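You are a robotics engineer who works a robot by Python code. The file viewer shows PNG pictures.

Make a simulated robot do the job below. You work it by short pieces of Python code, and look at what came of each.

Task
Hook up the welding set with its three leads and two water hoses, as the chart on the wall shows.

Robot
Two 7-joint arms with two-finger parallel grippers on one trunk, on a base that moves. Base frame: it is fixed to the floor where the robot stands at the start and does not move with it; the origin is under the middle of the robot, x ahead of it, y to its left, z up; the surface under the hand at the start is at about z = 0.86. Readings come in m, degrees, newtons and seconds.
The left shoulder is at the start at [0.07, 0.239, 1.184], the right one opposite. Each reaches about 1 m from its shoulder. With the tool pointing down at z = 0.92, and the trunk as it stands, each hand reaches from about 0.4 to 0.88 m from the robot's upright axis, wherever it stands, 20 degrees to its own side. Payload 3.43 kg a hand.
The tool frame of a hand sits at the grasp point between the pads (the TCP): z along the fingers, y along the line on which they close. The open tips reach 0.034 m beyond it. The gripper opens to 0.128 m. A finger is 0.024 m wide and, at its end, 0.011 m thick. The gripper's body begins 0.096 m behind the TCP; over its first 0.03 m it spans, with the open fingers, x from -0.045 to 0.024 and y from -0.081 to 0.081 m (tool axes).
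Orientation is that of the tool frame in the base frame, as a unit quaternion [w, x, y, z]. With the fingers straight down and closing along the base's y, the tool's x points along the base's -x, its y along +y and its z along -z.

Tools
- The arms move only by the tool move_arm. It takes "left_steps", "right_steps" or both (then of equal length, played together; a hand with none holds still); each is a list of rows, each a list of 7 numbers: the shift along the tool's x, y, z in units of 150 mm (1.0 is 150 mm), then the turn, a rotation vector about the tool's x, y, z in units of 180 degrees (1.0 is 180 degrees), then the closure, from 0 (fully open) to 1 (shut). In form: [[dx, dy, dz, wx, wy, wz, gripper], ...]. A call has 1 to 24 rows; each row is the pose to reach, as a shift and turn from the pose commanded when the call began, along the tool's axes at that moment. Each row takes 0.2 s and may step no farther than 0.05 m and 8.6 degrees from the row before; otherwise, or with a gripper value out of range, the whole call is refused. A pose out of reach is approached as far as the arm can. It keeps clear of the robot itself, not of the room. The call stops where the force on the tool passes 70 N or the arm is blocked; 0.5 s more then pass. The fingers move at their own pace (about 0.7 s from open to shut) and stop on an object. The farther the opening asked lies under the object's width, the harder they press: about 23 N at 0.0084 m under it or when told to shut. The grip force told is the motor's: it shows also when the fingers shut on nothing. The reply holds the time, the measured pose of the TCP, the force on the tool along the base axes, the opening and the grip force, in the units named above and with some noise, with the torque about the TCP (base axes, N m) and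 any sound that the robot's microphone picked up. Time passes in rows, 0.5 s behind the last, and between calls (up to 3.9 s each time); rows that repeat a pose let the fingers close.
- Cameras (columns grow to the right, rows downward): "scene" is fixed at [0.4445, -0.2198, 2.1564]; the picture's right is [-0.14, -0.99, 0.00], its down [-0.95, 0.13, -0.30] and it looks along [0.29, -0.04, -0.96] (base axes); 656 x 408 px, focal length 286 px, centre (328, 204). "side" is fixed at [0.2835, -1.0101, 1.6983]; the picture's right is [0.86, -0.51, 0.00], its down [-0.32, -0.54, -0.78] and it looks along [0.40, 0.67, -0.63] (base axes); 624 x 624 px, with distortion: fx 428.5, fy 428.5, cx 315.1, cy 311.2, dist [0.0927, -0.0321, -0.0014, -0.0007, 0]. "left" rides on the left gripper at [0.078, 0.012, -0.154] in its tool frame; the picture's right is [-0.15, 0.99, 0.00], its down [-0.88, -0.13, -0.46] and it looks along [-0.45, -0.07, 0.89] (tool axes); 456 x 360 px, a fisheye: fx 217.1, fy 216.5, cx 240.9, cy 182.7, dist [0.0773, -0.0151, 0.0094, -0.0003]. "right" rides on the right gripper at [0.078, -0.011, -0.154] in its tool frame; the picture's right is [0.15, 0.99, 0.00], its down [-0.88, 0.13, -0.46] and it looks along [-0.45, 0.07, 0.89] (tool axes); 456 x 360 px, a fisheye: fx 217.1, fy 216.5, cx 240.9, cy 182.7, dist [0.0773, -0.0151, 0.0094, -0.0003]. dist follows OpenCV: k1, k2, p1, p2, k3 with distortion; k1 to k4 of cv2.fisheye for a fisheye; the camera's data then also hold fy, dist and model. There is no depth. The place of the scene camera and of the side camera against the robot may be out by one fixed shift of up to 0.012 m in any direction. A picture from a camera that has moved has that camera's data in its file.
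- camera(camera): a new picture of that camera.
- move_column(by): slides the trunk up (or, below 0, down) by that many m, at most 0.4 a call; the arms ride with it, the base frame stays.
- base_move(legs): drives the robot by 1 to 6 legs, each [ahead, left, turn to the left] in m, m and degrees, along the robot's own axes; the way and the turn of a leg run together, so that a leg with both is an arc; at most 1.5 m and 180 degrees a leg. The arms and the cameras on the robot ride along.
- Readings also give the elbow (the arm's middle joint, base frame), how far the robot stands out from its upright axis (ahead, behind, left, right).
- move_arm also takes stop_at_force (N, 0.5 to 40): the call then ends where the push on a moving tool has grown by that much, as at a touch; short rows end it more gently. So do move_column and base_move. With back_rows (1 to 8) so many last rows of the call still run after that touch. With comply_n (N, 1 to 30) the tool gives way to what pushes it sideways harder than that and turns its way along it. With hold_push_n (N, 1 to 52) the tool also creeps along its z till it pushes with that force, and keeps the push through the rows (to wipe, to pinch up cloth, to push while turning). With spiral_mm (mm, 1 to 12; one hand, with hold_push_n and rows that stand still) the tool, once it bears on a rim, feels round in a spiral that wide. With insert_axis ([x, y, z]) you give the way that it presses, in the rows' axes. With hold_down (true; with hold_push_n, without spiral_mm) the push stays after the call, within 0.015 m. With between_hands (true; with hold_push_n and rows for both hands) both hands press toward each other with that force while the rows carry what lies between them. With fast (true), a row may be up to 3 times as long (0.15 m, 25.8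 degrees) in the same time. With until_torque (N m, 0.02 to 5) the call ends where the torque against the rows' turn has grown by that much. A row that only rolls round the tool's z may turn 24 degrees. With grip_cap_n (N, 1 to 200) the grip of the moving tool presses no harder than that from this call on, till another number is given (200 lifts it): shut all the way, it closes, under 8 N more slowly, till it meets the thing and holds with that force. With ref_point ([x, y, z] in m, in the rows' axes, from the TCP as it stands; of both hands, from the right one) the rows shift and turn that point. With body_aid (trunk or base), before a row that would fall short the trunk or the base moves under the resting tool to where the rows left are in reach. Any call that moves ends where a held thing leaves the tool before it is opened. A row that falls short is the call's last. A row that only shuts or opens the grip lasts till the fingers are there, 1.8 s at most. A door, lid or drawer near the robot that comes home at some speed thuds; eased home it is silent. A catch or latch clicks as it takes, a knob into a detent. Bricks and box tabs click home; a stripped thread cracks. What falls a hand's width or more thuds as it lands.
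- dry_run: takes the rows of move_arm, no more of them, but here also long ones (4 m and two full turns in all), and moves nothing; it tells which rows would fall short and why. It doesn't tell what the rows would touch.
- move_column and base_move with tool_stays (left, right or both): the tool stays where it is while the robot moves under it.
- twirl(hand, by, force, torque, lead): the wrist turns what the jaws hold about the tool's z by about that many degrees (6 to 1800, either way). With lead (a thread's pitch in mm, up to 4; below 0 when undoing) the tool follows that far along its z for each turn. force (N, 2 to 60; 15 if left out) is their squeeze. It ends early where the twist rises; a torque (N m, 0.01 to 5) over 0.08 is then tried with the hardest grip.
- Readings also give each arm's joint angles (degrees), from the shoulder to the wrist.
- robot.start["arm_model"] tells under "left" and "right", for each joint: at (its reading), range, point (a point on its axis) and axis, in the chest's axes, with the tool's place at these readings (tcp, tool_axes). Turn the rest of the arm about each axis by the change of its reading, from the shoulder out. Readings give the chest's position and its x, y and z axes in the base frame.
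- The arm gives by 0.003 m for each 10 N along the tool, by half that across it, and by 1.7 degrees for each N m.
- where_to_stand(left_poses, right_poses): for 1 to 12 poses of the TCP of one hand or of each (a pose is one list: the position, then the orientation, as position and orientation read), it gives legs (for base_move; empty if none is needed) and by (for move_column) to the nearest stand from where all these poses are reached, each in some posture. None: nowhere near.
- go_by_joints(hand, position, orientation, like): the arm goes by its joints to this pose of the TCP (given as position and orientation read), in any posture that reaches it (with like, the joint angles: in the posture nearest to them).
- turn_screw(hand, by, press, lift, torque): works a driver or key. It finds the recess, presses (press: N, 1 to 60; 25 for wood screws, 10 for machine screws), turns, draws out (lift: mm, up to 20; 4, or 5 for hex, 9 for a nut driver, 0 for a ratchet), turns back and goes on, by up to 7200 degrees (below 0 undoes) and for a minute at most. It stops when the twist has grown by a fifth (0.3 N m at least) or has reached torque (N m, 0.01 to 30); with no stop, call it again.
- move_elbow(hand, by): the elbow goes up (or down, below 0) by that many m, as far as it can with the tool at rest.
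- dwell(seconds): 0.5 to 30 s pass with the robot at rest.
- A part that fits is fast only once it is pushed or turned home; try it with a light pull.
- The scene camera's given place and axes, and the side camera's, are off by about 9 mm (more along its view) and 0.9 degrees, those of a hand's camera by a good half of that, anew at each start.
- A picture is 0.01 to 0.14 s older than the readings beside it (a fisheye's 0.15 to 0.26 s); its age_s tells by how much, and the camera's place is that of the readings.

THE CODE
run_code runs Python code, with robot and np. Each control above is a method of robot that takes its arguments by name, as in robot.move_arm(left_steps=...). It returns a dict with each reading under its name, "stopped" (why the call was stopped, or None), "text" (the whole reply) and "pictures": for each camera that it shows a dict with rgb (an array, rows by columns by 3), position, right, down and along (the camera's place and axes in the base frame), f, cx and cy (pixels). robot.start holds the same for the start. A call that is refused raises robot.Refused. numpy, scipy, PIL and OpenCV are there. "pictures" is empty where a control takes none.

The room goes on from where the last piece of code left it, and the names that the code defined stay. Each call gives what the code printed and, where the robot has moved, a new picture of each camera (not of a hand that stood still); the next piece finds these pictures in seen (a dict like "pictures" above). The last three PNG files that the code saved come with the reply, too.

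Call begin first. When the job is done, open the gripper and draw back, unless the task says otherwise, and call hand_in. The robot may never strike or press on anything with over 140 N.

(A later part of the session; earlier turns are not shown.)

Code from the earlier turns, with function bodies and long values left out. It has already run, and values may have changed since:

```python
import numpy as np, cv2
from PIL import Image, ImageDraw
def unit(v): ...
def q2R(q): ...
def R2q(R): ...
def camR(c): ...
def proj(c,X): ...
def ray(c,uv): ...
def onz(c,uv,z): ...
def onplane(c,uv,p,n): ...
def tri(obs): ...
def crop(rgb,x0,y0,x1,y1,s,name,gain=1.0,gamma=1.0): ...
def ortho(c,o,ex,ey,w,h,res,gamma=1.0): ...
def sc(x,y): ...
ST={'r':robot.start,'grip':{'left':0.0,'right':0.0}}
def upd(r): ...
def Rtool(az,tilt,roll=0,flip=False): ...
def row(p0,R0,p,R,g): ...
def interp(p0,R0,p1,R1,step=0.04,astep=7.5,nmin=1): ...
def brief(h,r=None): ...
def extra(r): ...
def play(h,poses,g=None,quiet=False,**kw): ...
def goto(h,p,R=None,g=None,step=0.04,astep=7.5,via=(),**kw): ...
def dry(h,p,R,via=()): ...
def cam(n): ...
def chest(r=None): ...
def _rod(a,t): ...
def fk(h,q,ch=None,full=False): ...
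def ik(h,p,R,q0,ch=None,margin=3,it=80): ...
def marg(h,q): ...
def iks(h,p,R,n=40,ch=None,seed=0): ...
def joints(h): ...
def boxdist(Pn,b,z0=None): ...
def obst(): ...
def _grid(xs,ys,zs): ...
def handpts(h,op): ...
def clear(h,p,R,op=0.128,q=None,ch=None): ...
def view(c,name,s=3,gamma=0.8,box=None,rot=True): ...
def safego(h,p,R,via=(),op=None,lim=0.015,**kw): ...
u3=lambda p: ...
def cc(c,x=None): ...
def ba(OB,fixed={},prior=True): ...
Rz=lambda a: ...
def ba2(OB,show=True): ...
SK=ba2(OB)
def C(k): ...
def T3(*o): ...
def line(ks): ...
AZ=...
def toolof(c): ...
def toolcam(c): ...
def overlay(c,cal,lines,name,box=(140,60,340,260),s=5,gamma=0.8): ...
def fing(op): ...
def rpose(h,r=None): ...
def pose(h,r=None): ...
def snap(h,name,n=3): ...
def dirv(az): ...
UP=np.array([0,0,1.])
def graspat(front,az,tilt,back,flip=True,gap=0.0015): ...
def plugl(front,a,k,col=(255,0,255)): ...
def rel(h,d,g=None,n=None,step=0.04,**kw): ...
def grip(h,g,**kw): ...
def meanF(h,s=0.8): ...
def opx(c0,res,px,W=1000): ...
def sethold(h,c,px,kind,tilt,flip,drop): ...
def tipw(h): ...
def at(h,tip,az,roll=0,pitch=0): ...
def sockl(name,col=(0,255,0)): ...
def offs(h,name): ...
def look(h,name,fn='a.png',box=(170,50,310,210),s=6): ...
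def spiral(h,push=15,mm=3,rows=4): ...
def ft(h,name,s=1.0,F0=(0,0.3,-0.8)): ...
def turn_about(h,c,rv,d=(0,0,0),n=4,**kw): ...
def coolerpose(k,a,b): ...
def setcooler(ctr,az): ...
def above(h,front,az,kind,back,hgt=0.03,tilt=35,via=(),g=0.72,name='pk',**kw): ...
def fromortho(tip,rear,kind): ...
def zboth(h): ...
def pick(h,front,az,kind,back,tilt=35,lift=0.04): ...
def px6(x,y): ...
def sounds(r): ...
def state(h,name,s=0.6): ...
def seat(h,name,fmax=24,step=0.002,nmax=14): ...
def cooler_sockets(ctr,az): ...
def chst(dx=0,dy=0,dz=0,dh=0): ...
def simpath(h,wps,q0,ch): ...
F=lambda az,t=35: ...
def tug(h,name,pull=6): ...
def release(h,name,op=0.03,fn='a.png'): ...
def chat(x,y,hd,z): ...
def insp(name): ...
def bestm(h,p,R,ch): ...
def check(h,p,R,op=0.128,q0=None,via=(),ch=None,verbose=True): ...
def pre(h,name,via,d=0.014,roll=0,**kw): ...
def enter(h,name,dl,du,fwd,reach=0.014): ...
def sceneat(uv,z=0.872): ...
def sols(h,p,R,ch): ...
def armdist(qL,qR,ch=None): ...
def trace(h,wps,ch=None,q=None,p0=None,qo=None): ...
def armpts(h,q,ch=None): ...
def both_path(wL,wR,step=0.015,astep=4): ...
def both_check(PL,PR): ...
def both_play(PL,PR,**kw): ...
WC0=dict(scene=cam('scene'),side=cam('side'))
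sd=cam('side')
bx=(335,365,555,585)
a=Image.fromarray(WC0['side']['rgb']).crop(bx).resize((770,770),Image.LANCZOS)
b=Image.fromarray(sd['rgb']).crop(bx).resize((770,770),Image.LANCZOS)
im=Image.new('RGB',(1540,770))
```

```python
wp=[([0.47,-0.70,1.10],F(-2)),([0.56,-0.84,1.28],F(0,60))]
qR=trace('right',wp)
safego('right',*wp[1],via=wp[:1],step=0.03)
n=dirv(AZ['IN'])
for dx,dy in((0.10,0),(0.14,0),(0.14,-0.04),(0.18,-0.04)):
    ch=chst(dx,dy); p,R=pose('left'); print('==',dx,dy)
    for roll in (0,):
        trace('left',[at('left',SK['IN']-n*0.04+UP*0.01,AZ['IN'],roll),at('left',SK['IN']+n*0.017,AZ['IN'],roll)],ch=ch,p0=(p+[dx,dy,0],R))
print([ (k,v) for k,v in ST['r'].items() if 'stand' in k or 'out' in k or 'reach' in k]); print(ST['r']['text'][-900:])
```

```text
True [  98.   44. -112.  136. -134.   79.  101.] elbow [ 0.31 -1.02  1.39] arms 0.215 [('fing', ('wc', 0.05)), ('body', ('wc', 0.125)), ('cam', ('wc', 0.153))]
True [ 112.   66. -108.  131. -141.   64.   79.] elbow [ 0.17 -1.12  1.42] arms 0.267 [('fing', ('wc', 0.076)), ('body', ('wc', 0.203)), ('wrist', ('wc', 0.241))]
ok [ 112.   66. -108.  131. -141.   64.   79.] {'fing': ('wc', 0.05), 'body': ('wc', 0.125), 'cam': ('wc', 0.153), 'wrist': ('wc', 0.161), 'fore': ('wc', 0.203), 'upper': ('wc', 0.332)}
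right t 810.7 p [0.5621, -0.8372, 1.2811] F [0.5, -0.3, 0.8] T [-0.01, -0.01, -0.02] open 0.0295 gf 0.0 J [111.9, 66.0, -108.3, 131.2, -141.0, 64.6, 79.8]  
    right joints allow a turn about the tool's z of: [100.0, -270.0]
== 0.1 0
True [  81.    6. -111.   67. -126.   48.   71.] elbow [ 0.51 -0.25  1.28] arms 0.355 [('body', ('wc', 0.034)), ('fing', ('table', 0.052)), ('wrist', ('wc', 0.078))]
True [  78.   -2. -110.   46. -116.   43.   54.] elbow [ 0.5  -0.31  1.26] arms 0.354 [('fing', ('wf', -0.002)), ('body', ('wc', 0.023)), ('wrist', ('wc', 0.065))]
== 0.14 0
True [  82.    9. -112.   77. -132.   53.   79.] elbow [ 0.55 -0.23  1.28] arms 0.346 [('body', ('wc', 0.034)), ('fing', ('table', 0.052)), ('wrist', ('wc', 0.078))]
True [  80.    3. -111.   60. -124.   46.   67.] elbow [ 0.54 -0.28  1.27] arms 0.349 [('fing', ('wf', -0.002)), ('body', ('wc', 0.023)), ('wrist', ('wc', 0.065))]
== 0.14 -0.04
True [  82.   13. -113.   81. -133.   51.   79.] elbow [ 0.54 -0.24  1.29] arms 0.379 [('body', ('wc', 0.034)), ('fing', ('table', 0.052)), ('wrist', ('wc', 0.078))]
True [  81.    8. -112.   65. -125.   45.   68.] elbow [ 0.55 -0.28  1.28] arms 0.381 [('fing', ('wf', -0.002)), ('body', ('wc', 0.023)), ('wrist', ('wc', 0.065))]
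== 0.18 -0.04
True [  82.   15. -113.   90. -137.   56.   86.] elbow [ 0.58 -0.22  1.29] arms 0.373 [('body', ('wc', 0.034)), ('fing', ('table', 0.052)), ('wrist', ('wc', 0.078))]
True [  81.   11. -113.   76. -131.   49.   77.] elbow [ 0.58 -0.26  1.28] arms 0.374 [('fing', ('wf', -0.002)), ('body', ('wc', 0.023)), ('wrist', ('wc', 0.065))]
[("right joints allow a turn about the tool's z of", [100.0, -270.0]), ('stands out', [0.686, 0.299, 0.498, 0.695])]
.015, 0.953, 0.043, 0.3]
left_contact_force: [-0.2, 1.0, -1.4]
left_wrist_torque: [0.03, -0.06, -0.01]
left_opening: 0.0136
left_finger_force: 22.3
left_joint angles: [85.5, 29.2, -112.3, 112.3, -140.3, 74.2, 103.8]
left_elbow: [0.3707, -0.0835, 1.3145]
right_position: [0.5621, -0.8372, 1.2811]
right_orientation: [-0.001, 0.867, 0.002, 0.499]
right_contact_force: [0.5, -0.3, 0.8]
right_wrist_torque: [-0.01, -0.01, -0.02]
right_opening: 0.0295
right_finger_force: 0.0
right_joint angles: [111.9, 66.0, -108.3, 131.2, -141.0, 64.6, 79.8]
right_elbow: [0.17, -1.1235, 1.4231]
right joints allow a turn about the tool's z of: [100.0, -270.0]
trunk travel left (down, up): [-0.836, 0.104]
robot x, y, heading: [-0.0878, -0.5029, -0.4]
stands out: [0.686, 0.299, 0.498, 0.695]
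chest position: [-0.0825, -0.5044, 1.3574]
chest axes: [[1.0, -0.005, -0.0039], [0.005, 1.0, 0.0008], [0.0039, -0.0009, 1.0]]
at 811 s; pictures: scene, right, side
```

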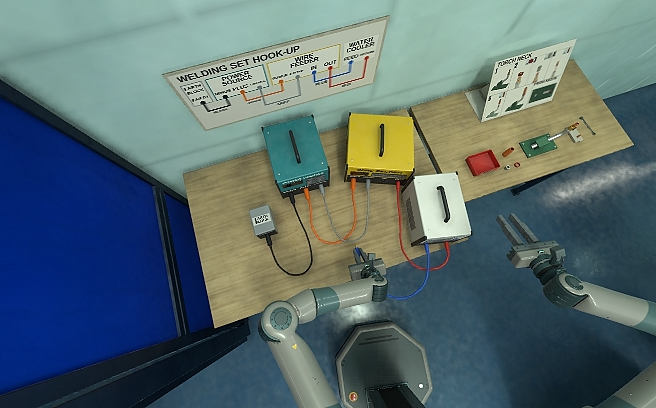

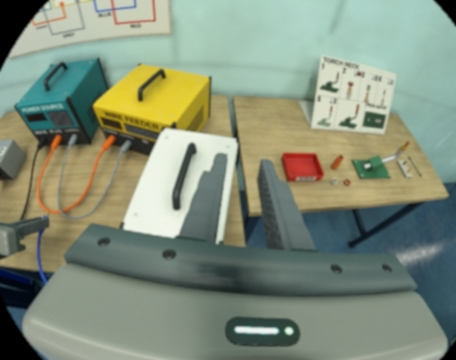

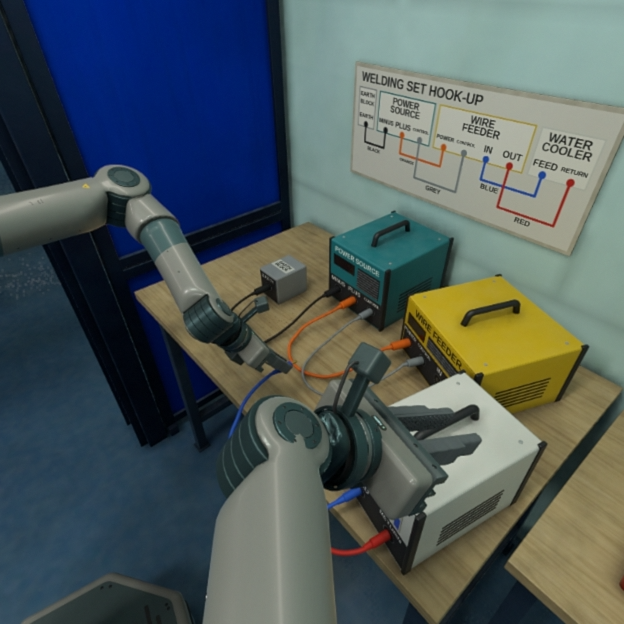

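```python
safego('left',[0.57,-0.48,0.985],F(-10),step=0.015,stop_at_force=6)
r=upd(robot.base_move(legs=[[0.14,-0.02,0]])); print(r['stopped'],chest()[0],pose('left')[0],r['left_opening'])
n=dirv(AZ['IN'])
for roll in (-8,0,8): trace('left',[at('left',SK['IN']-n*0.04+UP*0.01,AZ['IN'],roll),at('left',SK['IN']+n*0.012,AZ['IN'],roll)])
```

```text
ok [  85.   20. -112.  105. -139.   66.   94.] {'fing': ('table', 0.087), 'body': ('wc', 0.105), 'cam': ('wc', 0.161), 'wrist': ('wc', 0.171), 'fore': ('wc', 0.204), 'upper': ('table', 0.38)}
left t 815.2 p [0.5695, -0.4798, 0.9853] F [0.3, 0.2, -0.8] T [0.0, -0.03, -0.02] open 0.0136 gf 22.4 J [85.6, 20.3, -112.3, 106.1, -139.4, 66.4, 94.1]  
    left joints allow a turn about the tool's z of: [300.0, -120.0]
None [ 0.065  -0.5258  1.3545] [ 0.7159 -0.4993  0.9847] 0.0136
True [  81.   15. -110.   82. -132.   46.   81.] elbow [ 0.55 -0.2   1.28] arms 0.368 [('fing', ('table', 0.048)), ('body', ('wc', 0.051)), ('wrist', ('wc', 0.101))]
True [  80.   10. -111.   68. -123.   40.   71.] elbow [ 0.55 -0.24  1.27] arms 0.382 [('fing', ('wf', 0.003)), ('body', ('wc', 0.041)), ('cam', ('wf', 0.077))]
True [  82.   11. -112.   81. -133.   53.   80.] elbow [ 0.55 -0.23  1.29] arms 0.358 [('body', ('wc', 0.034)), ('fing', ('table', 0.052)), ('wrist', ('wc', 0.078))]
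True [  81.    6. -112.   67. -126.   47.   71.] elbow [ 0.55 -0.27  1.27] arms 0.361 [('fing', ('wf', 0.003)), ('body', ('wc', 0.024)), ('wrist', ('wc', 0.066))]
True [  83.    7. -115.   80. -133.   59.   79.] elbow [ 0.56 -0.26  1.29] arms 0.335 [('body', ('wc', 0.018)), ('fing', ('table', 0.048)), ('wrist', ('wc', 0.055))]
True [  81.    3. -114.   65. -128.   53.   70.] elbow [ 0.55 -0.3   1.28] arms 0.338 [('fing', ('wf', 0.003)), ('body', ('wc', 0.009)), ('wrist', ('wc', 0.042))]
at 817 s; pictures: scene, right, left, side
```

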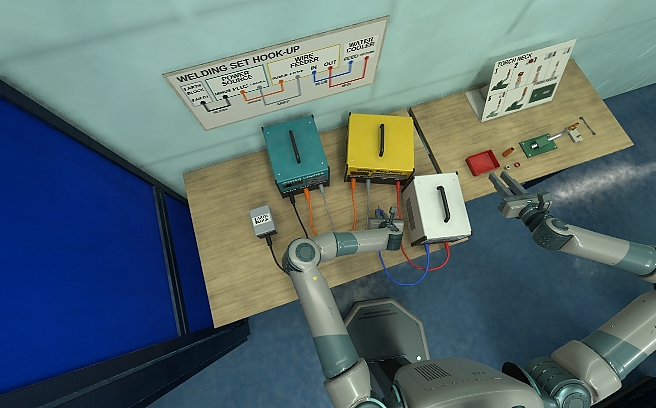

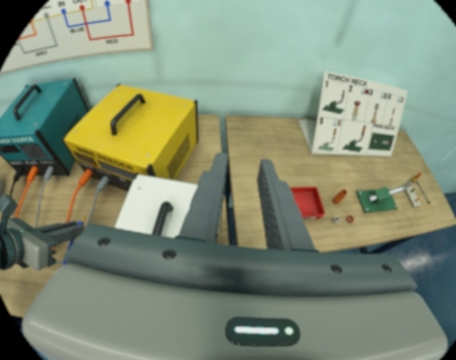

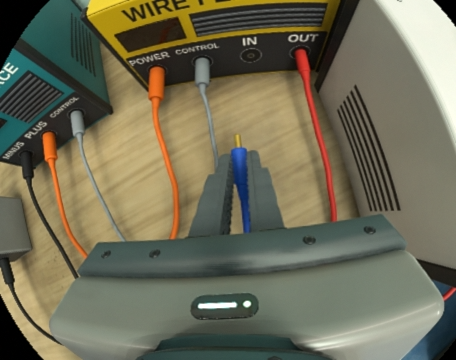

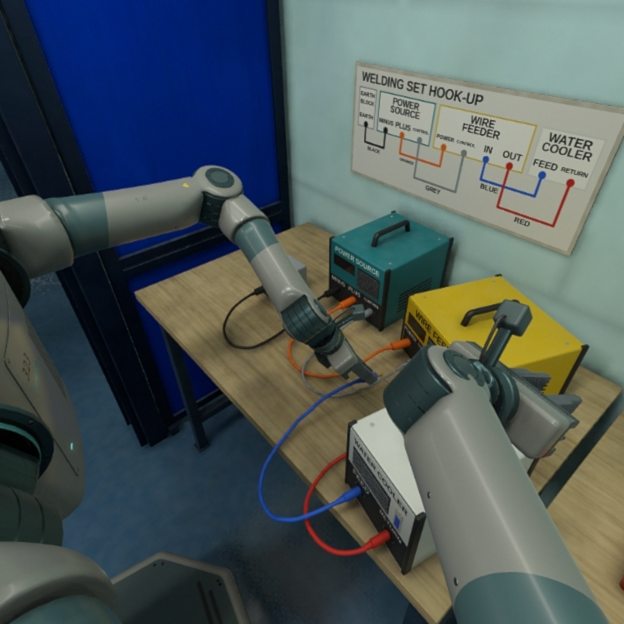

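```python
n,l=pre('left','IN',[])
```

```text
ok [  81.    9. -112.   74. -130.   50.   76.] {'fing': ('wf', 0.029), 'body': ('wc', 0.029), 'cam': ('wc', 0.081), 'wrist': ('wc', 0.071), 'fore': ('wc', 0.091), 'upper': ('ps', 0.332)}
left t 824.0 p [0.8309, -0.5439, 0.9397] F [-0.2, 0.3, -1.3] T [-0.01, 0.0, 0.0] open 0.0136 gf 23.1 J [81.2, 9.8, -111.7, 75.3, -131.2, 50.5, 76.5]  
    left joints allow a turn about the tool's z of: [270.0, -140.0]
mean F [0.19, 0.3, -0.45]
IN tip in/left/up mm [-13.8   2.3  -0.1] yaw/pitch 0.0 0.2
at 825 s; pictures: scene, left, side, a.png
```

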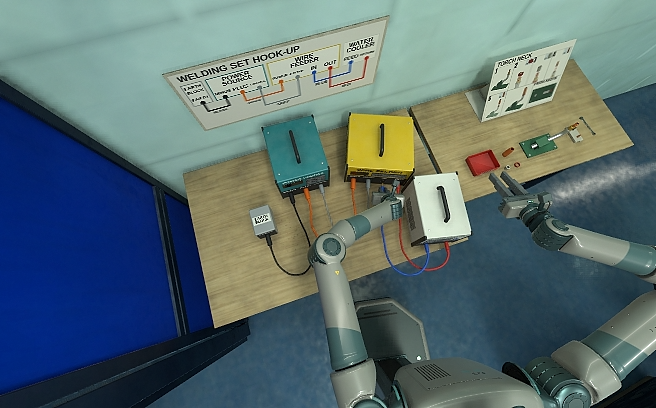

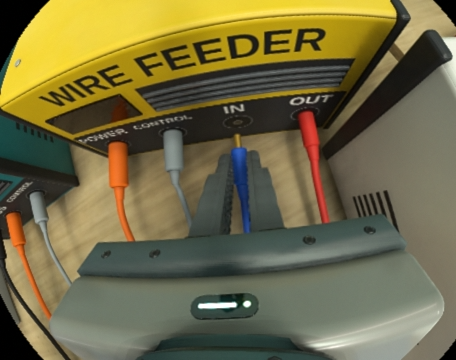

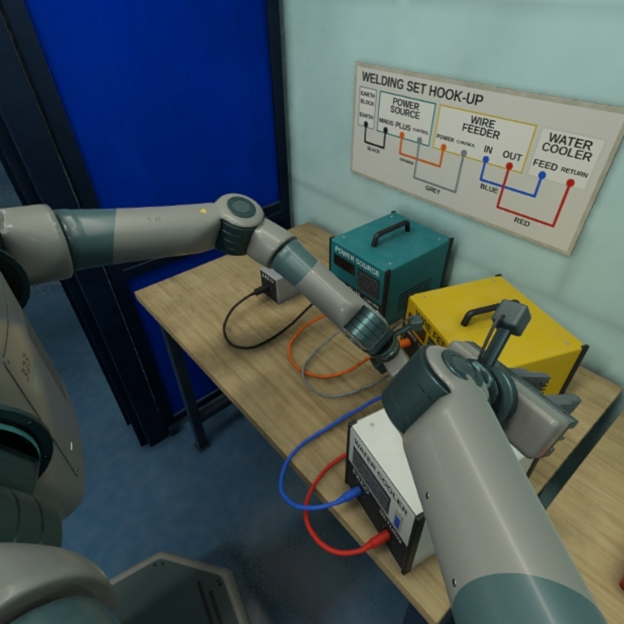

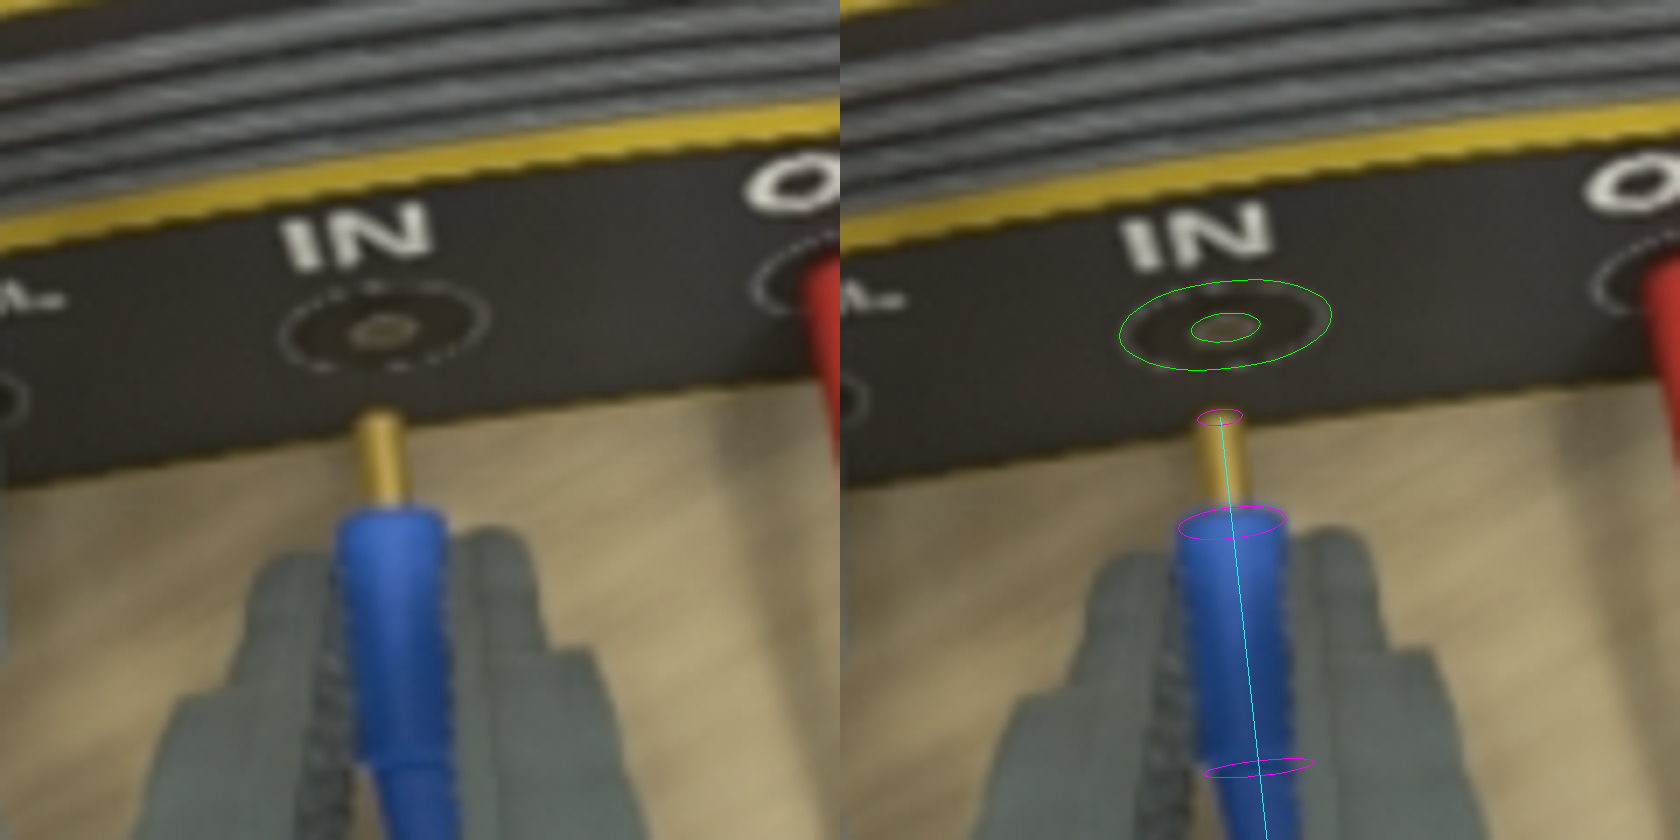

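```python
enter('left','IN',-0.0021,0.0,0.008,0.014)
```

```text
mean F [-0.03, 0.44, -0.49]
IN tip in/left/up mm [-6.8  0.1  0.7] yaw/pitch -0.0 0.1
left t 829.0 p [0.8457, -0.5512, 0.9391] F [-0.2, 0.2, 1.1] T [-0.01, -0.04, 0.07] open 0.0136 gf 22.9 J [80.8, 8.1, -111.1, 71.0, -129.3, 49.3, 73.6] STOP stopped in row 12 (left hand): the force on the tool changed by as much as was asked; the commanded pose now lies on the row's line, as far along as the tool got
    left joints allow a turn about the tool's z of: [260.0, -140.0] | stopped in row 12 (left hand): the force on the tool changed by as much as was asked; the commanded pose now lies on the row's line, as far along as the tool got
  >> ["stopped in row 12 (left hand): the force on the tool changed by as much as was asked; the commanded pose now lies on the row's line, as far along as the tool got"]
mean F [0.61, 0.68, -0.21]
IN tip in/left/up mm [ 0.6 -0.3 -0.4] yaw/pitch 0.1 0.1
at 830 s; pictures: scene, left, side, b.png, a.png
```

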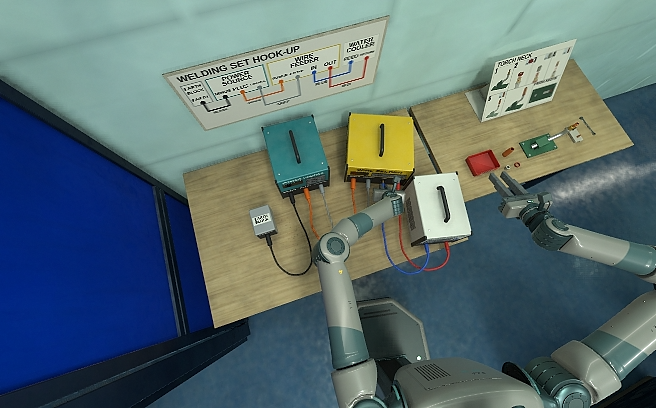

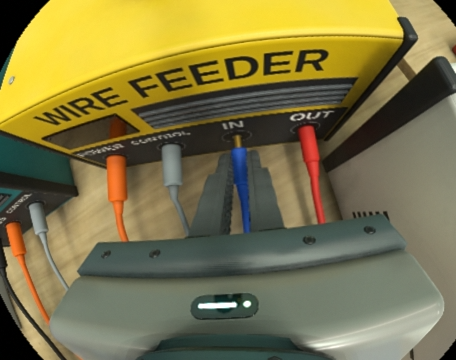

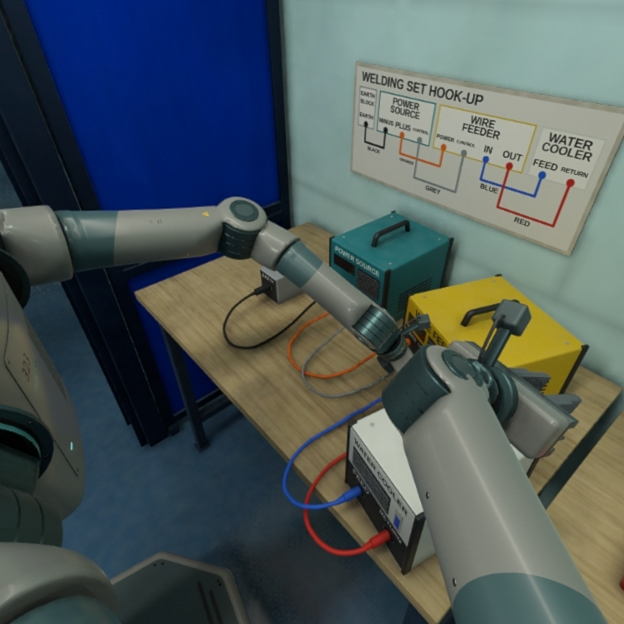

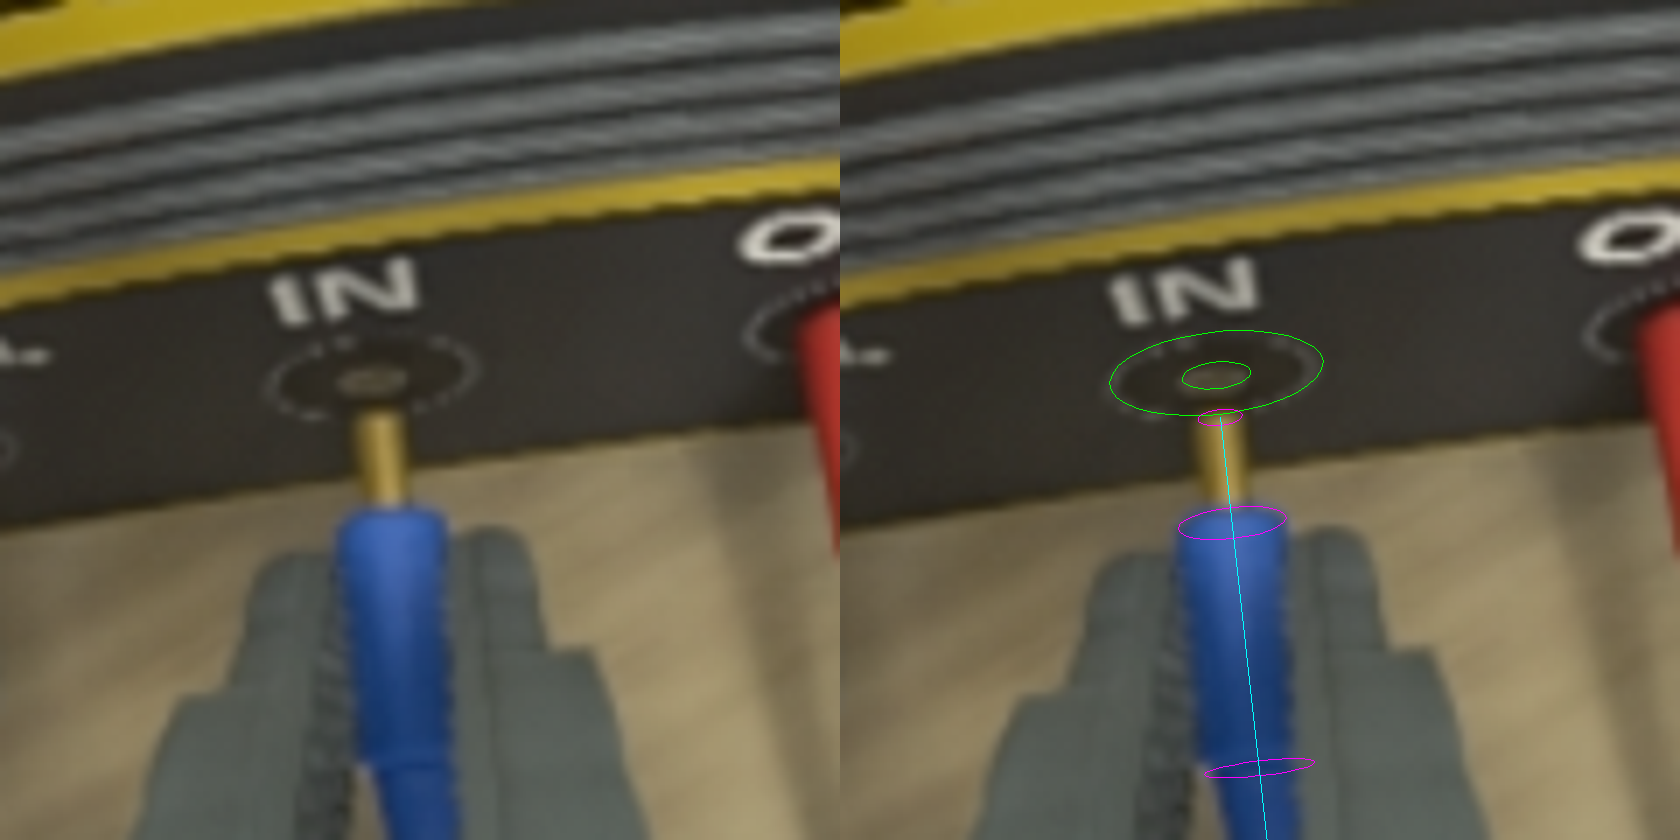

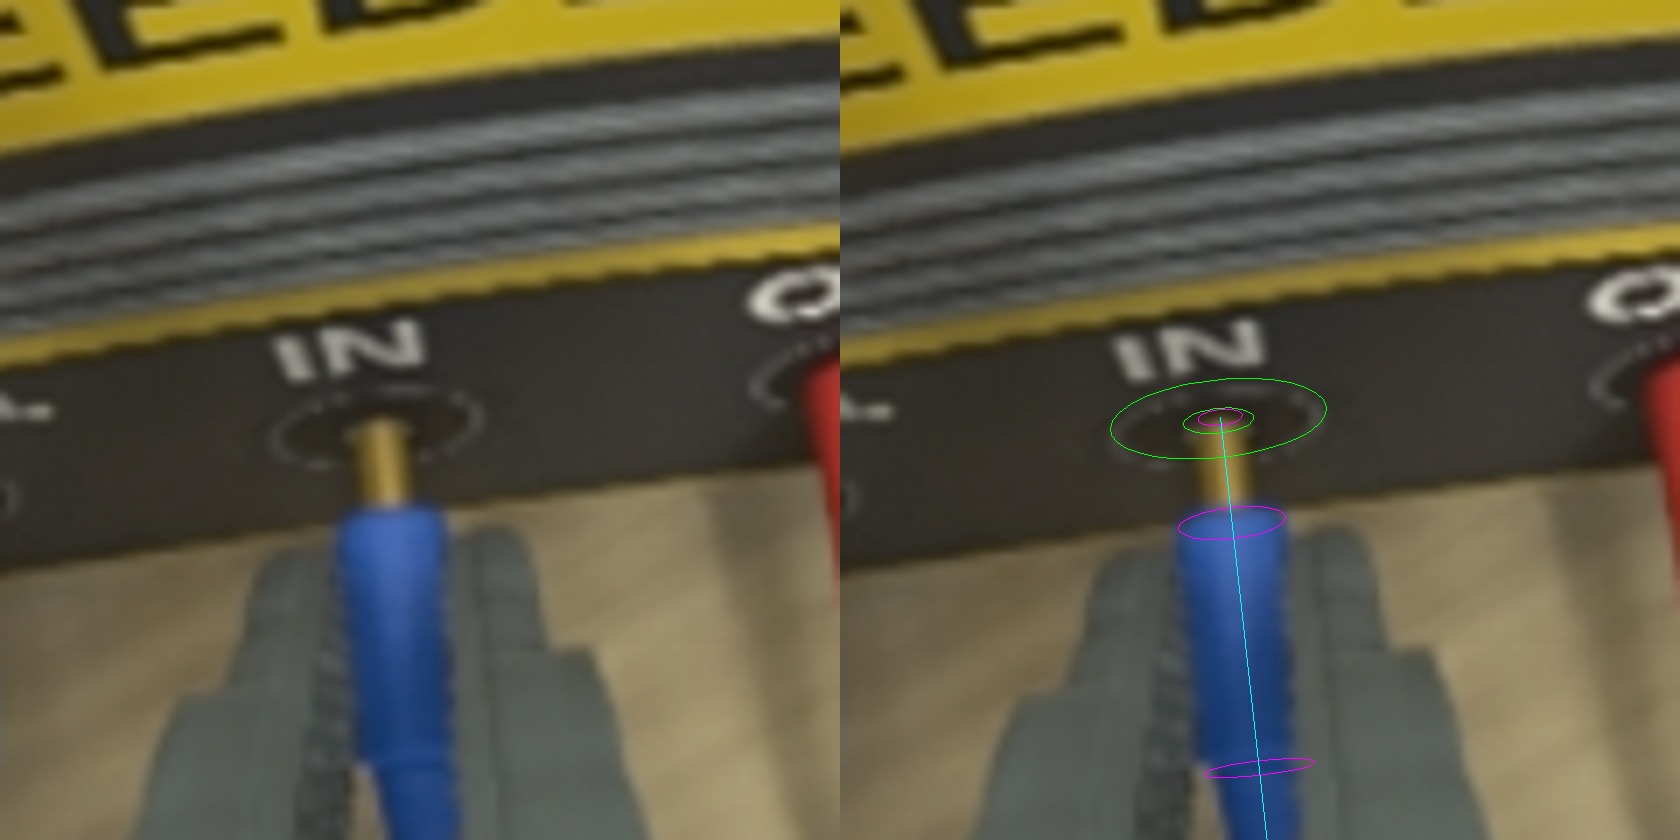

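```python
seat('left','IN',fmax=21,nmax=16); look('left','IN',box=(183,75,303,195),s=7)
```

```text
F [ 0.3  1.2 -0.9] M [ 0.01 -0.    0.01] tip [ 0.4 -0.4  0.5] yaw/pitch [0.1 0.1] op 0.0136
F [-2.7  1.9 -1. ] M [ 0.03 -0.03  0.04] tip [ 1.8 -0.5  0.8] yaw/pitch [ 0.2 -0.1] op 0.0136
F [-4.8  2.   1.1] M [0.   0.02 0.01] tip [ 3.  -1.3  1.3] yaw/pitch [ 0.3 -0. ] op 0.0136
F [-3.8  1.8  0.7] M [-0.02 -0.06  0.02] tip [ 5.4 -1.   0.8] yaw/pitch [0.3 0.1] op 0.0136
F [-5.4  1.9  0.7] M [-0.02 -0.05  0.02] tip [ 7.7 -1.   0.9] yaw/pitch [ 0.1 -0.1] op 0.0136
F [-7.6  0.8  1.4] M [ 0.03  0.   -0.01] tip [ 8.4 -0.4  1.4] yaw/pitch [ 0.2 -0.1] op 0.0136
F [-9.3  1.1  0.1] M [0.01 0.01 0.02] tip [ 9.  -0.6  1.1] yaw/pitch [ 0.  -0.5] op 0.0136
F [-13.6   1.2   0.8] M [0.08 0.03 0.01] tip [10.4 -0.9  0.8] yaw/pitch [ 0.1 -0.6] op 0.0136
F [-16.9   2.1   1.9] M [-0.01 -0.05  0.03] tip [10.7 -0.8  0.7] yaw/pitch [ 0.1 -0.6] op 0.0136
  >> ['heard: snap']
F [-11.6   1.5   0.3] M [0.02 0.01 0.04] tip [13.8 -0.7  0.3] yaw/pitch [ 0.2 -0.5] op 0.0136
F [-15.    2.    0.3] M [-0.01 -0.04  0.04] tip [13.8 -1.2  0.6] yaw/pitch [ 0.2 -0.7] op 0.0136
F [-20.4   2.    1.2] M [-0.01 -0.08  0.07] tip [14.  -1.1  0.6] yaw/pitch [ 0.1 -0.9] op 0.0136
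F [-23.3   2.2   3.4] M [ 0.   -0.04  0.08] tip [14.3 -1.1  0.7] yaw/pitch [ 0.1 -0.9] op 0.0136
mean F [-22.06, 7.33, 2.47]
IN tip in/left/up mm [14.4 -0.9  0.8] yaw/pitch 0.1 -0.9
at 846 s; pictures: scene, left, side, a.png
```

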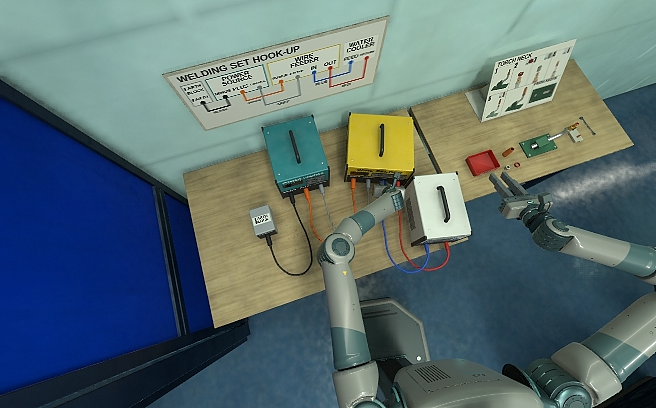

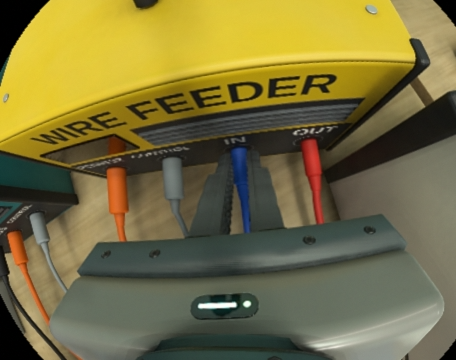

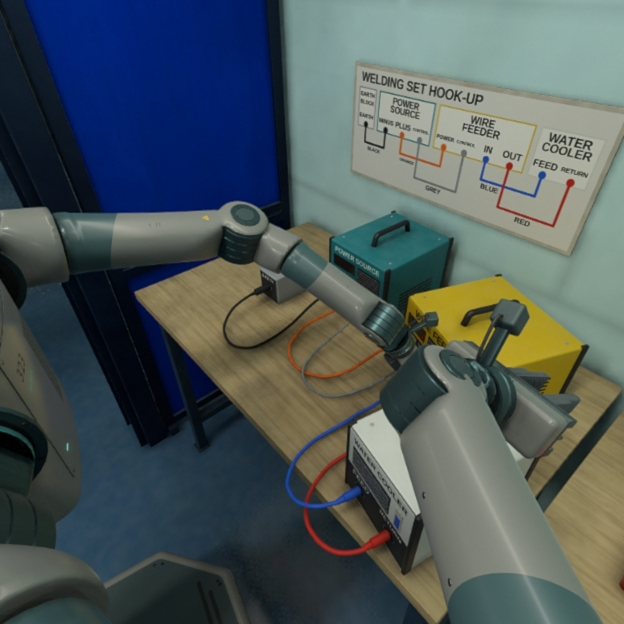

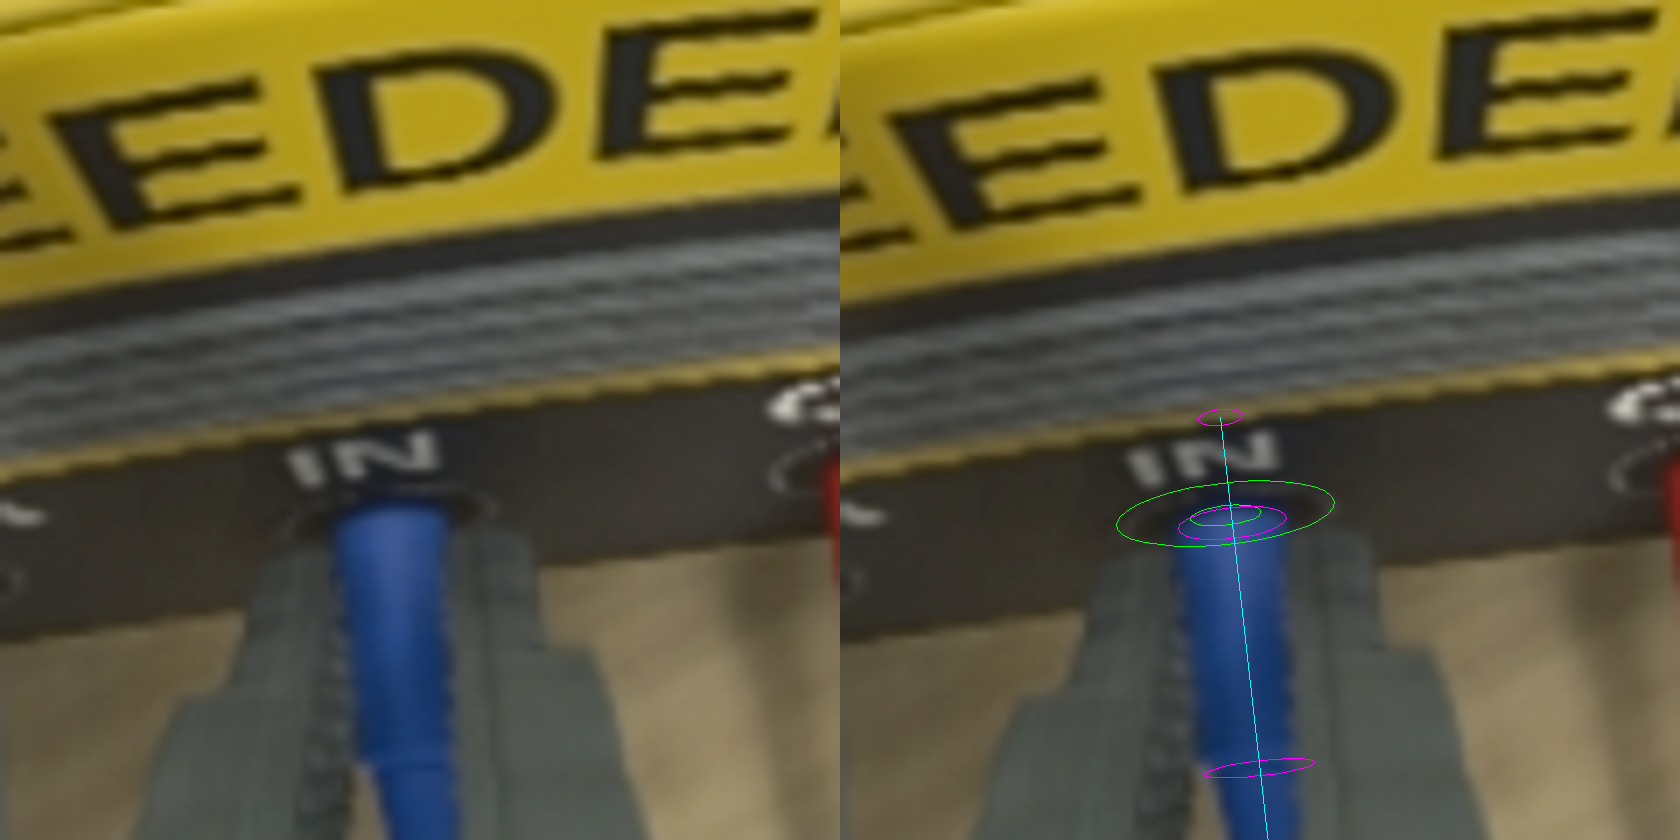

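```python
tug('left','IN')
grip('left',1-0.024/0.128,quiet=True); rel('left',-n*0.005,n=2,quiet=True); grip('left',1.0,quiet=True)
c1=snap('left','in1'); print('regripped')
seat('left','IN',fmax=21,nmax=7); tug('left','IN'); c2=snap('left','in2')
box=(183,105,303,205); im=Image.new('RGB',(1680,700))
for i,c in enumerate((c1,c2)): im.paste(Image.fromarray(c['rgb']).crop(box).resize((840,700),Image.BICUBIC),(840*i,0))
im.save('b.png')
release('left','IN',op=0.028)
```

```text
F [-23.5   2.3   3. ] M [ 0.03 -0.08  0.05] tip [14.4 -1.1  0.7] yaw/pitch [ 0.1 -0.9] op 0.0136
F [ 1.8 -2.5 -2. ] M [ 0.02  0.05 -0.01] tip [14.8 -0.4  0.7] yaw/pitch [-0.2  0. ] op 0.0136
F [ 6.5 -2.6 -2.4] M [-0.    0.09 -0.03] tip [15.1 -0.4  0.8] yaw/pitch [-0.2  0.3] op 0.0136
F [ 6.6 -2.8 -3.2] M [0.   0.03 0.04] tip [15.1 -0.5  0.8] yaw/pitch [-0.2  0.4] op 0.0136
F [-11.2  -1.    2.2] M [ 0.03 -0.04 -0.04] tip [14.5 -1.   0.9] yaw/pitch [-0.1 -0.2] op 0.0136
F [ 0.6 -2.7  0. ] M [0.02 0.02 0.03] tip [14.9 -0.6  0.7] yaw/pitch [-0.2  0.2] op 0.0136
regripped
F [-2.  -2.3  1. ] M [-0.    0.02  0.04] tip [ 8.5 -0.   0.8] yaw/pitch [-0.2 -0.1] op 0.0137
F [-3.5 -0.8  0.4] M [-0.01  0.04  0.03] tip [ 8.7 -0.4  1.4] yaw/pitch [-0.1 -0.2] op 0.0137
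F [-11.6   0.2   4. ] M [ 0.05 -0.04  0.02] tip [ 9.  -0.5  1.8] yaw/pitch [-0.  -0.2] op 0.0137
F [-11.5   0.4   2.9] M [-0.01 -0.02  0.02] tip [ 7.8 -0.4  0.7] yaw/pitch [-0.1 -0.5] op 0.0137
F [-15.5  -0.4   1.5] M [-0.   -0.04  0.1 ] tip [ 9.2 -0.4  1.6] yaw/pitch [ 0.  -0.8] op 0.0137
F [-21.8  -0.    1.7] M [-0.03 -0.09  0.05] tip [ 9.1 -0.4  1.9] yaw/pitch [-0.1 -1.2] op 0.0137
F [-22.5  -0.1   2.3] M [-0.03 -0.08  0.05] tip [ 9.2 -0.4  1.8] yaw/pitch [-0.1 -1.2] op 0.0137
F [ 1.4  0.3 -1.3] M [0.02 0.06 0.1 ] tip [ 9.6 -0.4  1.3] yaw/pitch [-0. -0.] op 0.0137
F [ 6.   0.3 -0. ] M [0.01 0.14 0.05] tip [9.7 0.  1. ] yaw/pitch [-0.1  0.3] op 0.0137
F [6.4 0.2 0.5] M [-0.    0.09  0.05] tip [9.7 0.  1. ] yaw/pitch [-0.1  0.3] op 0.0137
F [-9.8  0.7  0.6] M [-0.01  0.03  0.04] tip [ 9.  -0.1  1.6] yaw/pitch [-0.1 -0.7] op 0.0137
F [-2.  -0.2  0.3] M [0.01 0.15 0.03] tip [ 8.7 -0.4  1.2] yaw/pitch [-0.1 -0.3] op 0.0137
left t 875.5 p [0.8229, -0.5438, 0.9882] F [-0.3, -0.3, 0.1] T [-0.02, -0.02, 0.0] open 0.028 gf 0.0 J [84.9, 12.0, -109.3, 81.5, -129.2, 55.0, 76.3]  
    left joints allow a turn about the tool's z of: [270.0, -140.0]
at 876 s; pictures: scene, left, side, b.png, a.png
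```

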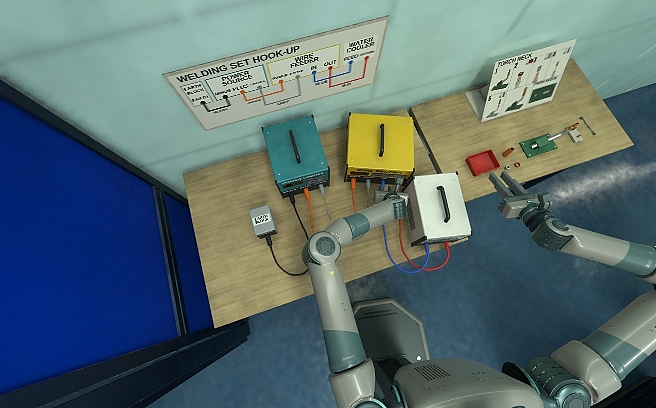

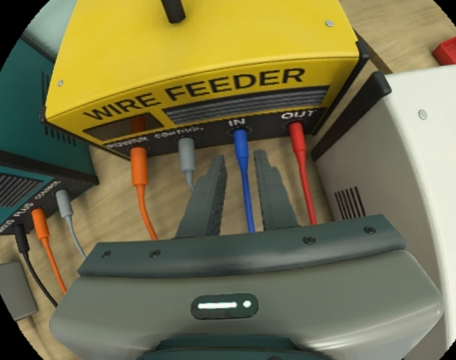

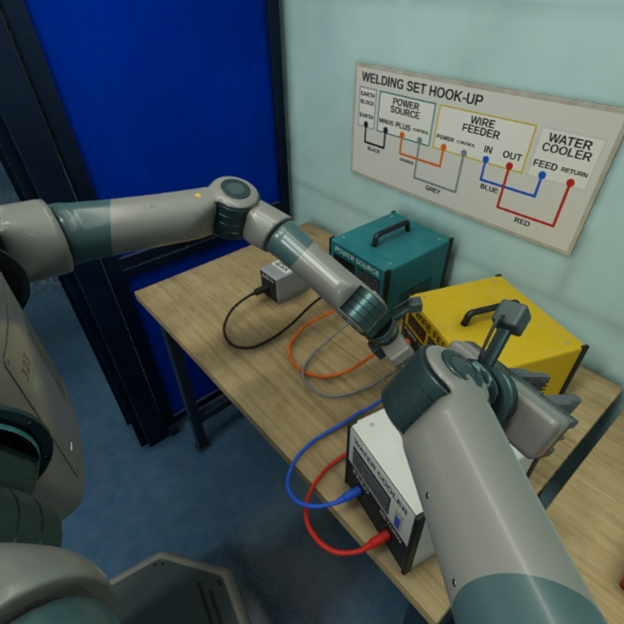

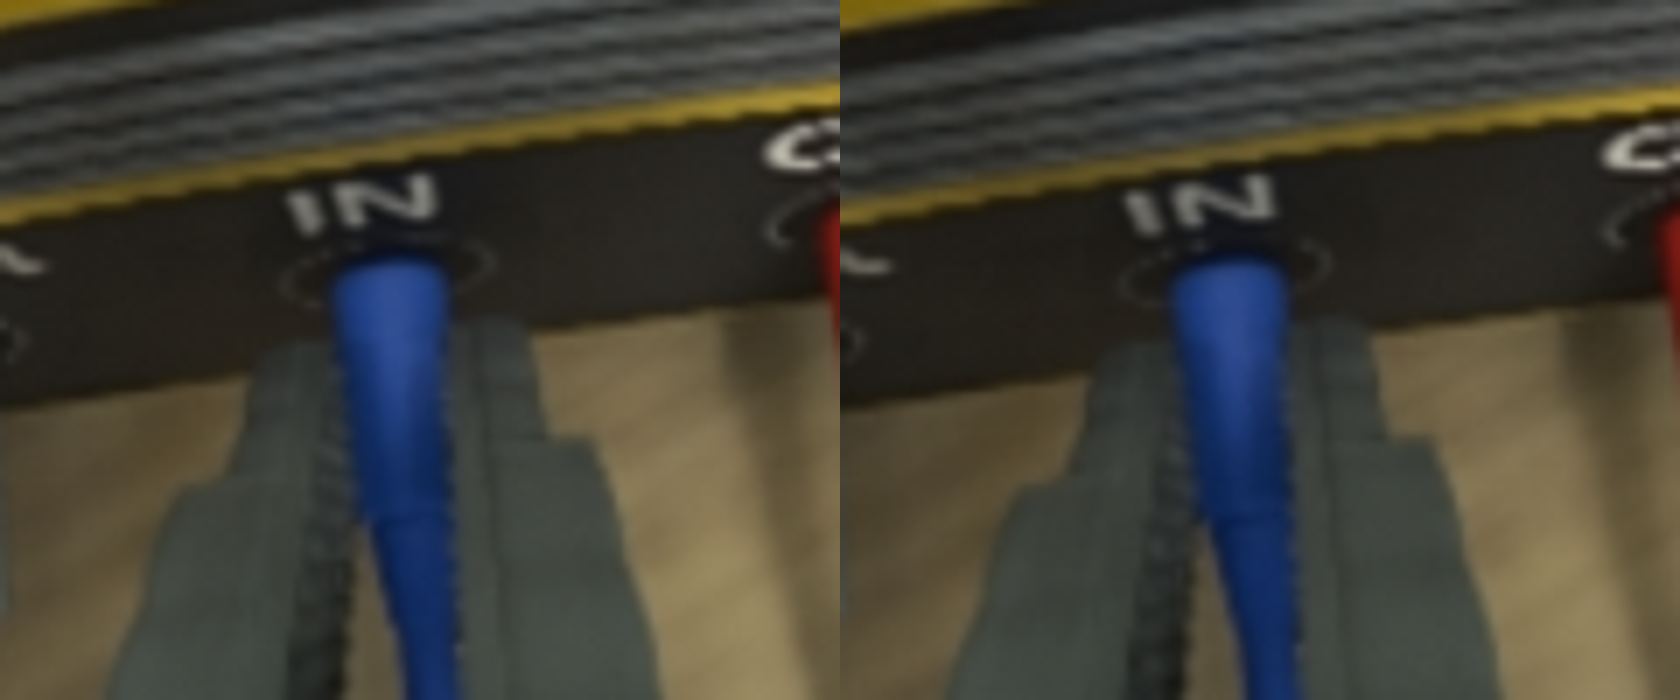

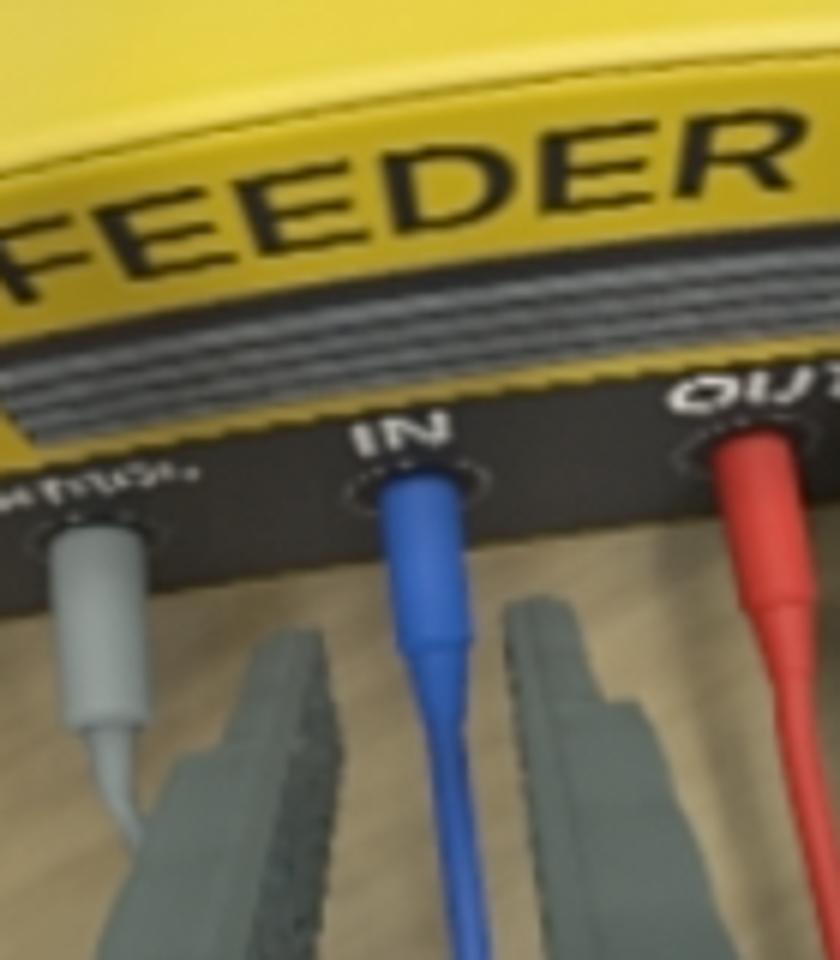

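```python
def viewpose(name): 
    n=dirv(AZ[name]); return SK[name]-n*0.075+UP*0.085,F(AZ[name])
ims=[]
for name in('POWER','PLUS'):
    p,R=viewpose(name); n_=dirv(AZ[name])
    safego('left',p,R,via=[(pose('left')[0]*0.5+p*0.5-n_*0.04+UP*0.02,R)],step=0.02,stop_at_force=6); c=snap('left',name+'chk')
    o=SK[name]-n_*0.025
    im=Image.fromarray(ortho(cc(c),o,-np.cross(UP,n_),-n_,0.07,0.09,0.0001,gamma=0.8)); d=ImageDraw.Draw(im)
    for y in(200,700): d.line([(0,y),(150,y)],fill=(0,255,0)); d.line([(550,y),(700,y)],fill=(0,255,0))
    ims.append(im)
im=Image.new('RGB',(1400,900)); im.paste(ims[0],(0,0)); im.paste(ims[1],(700,0)); im.save('a.png')
```

```text
ok [  87.   25. -111.   84. -125.   47.   66.] {'fing': ('wf', 0.042), 'body': ('wc', 0.052), 'cam': ('wc', 0.128), 'wrist': ('wc', 0.11), 'fore': ('wc', 0.138), 'upper': ('ps', 0.345)}
left t 883.2 p [0.8448, -0.4097, 0.9984] F [-0.2, -0.1, 0.0] T [0.01, -0.03, 0.0] open 0.028 gf 0.1 J [87.9, 25.8, -112.0, 85.8, -126.0, 47.9, 68.3]  
    left joints allow a turn about the tool's z of: [260.0, -160.0]
ok [  89.   43. -113.   91. -129.   51.   77.] {'fing': ('ps', 0.045), 'body': ('ps', 0.1), 'cam': ('ps', 0.119), 'wrist': ('ps', 0.139), 'fore': ('ps', 0.179), 'upper': ('screen', 0.338)}
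left t 893.9 p [0.826, -0.2038, 0.9976] F [-1.0, -0.6, 0.0] T [0.0, -0.02, 0.03] open 0.028 gf 0.1 J [87.7, 43.1, -112.7, 90.8, -129.9, 51.4, 77.0]  
    left joints allow a turn about the tool's z of: [270.0, -150.0]
at 894 s; pictures: scene, left, side, a.png
```

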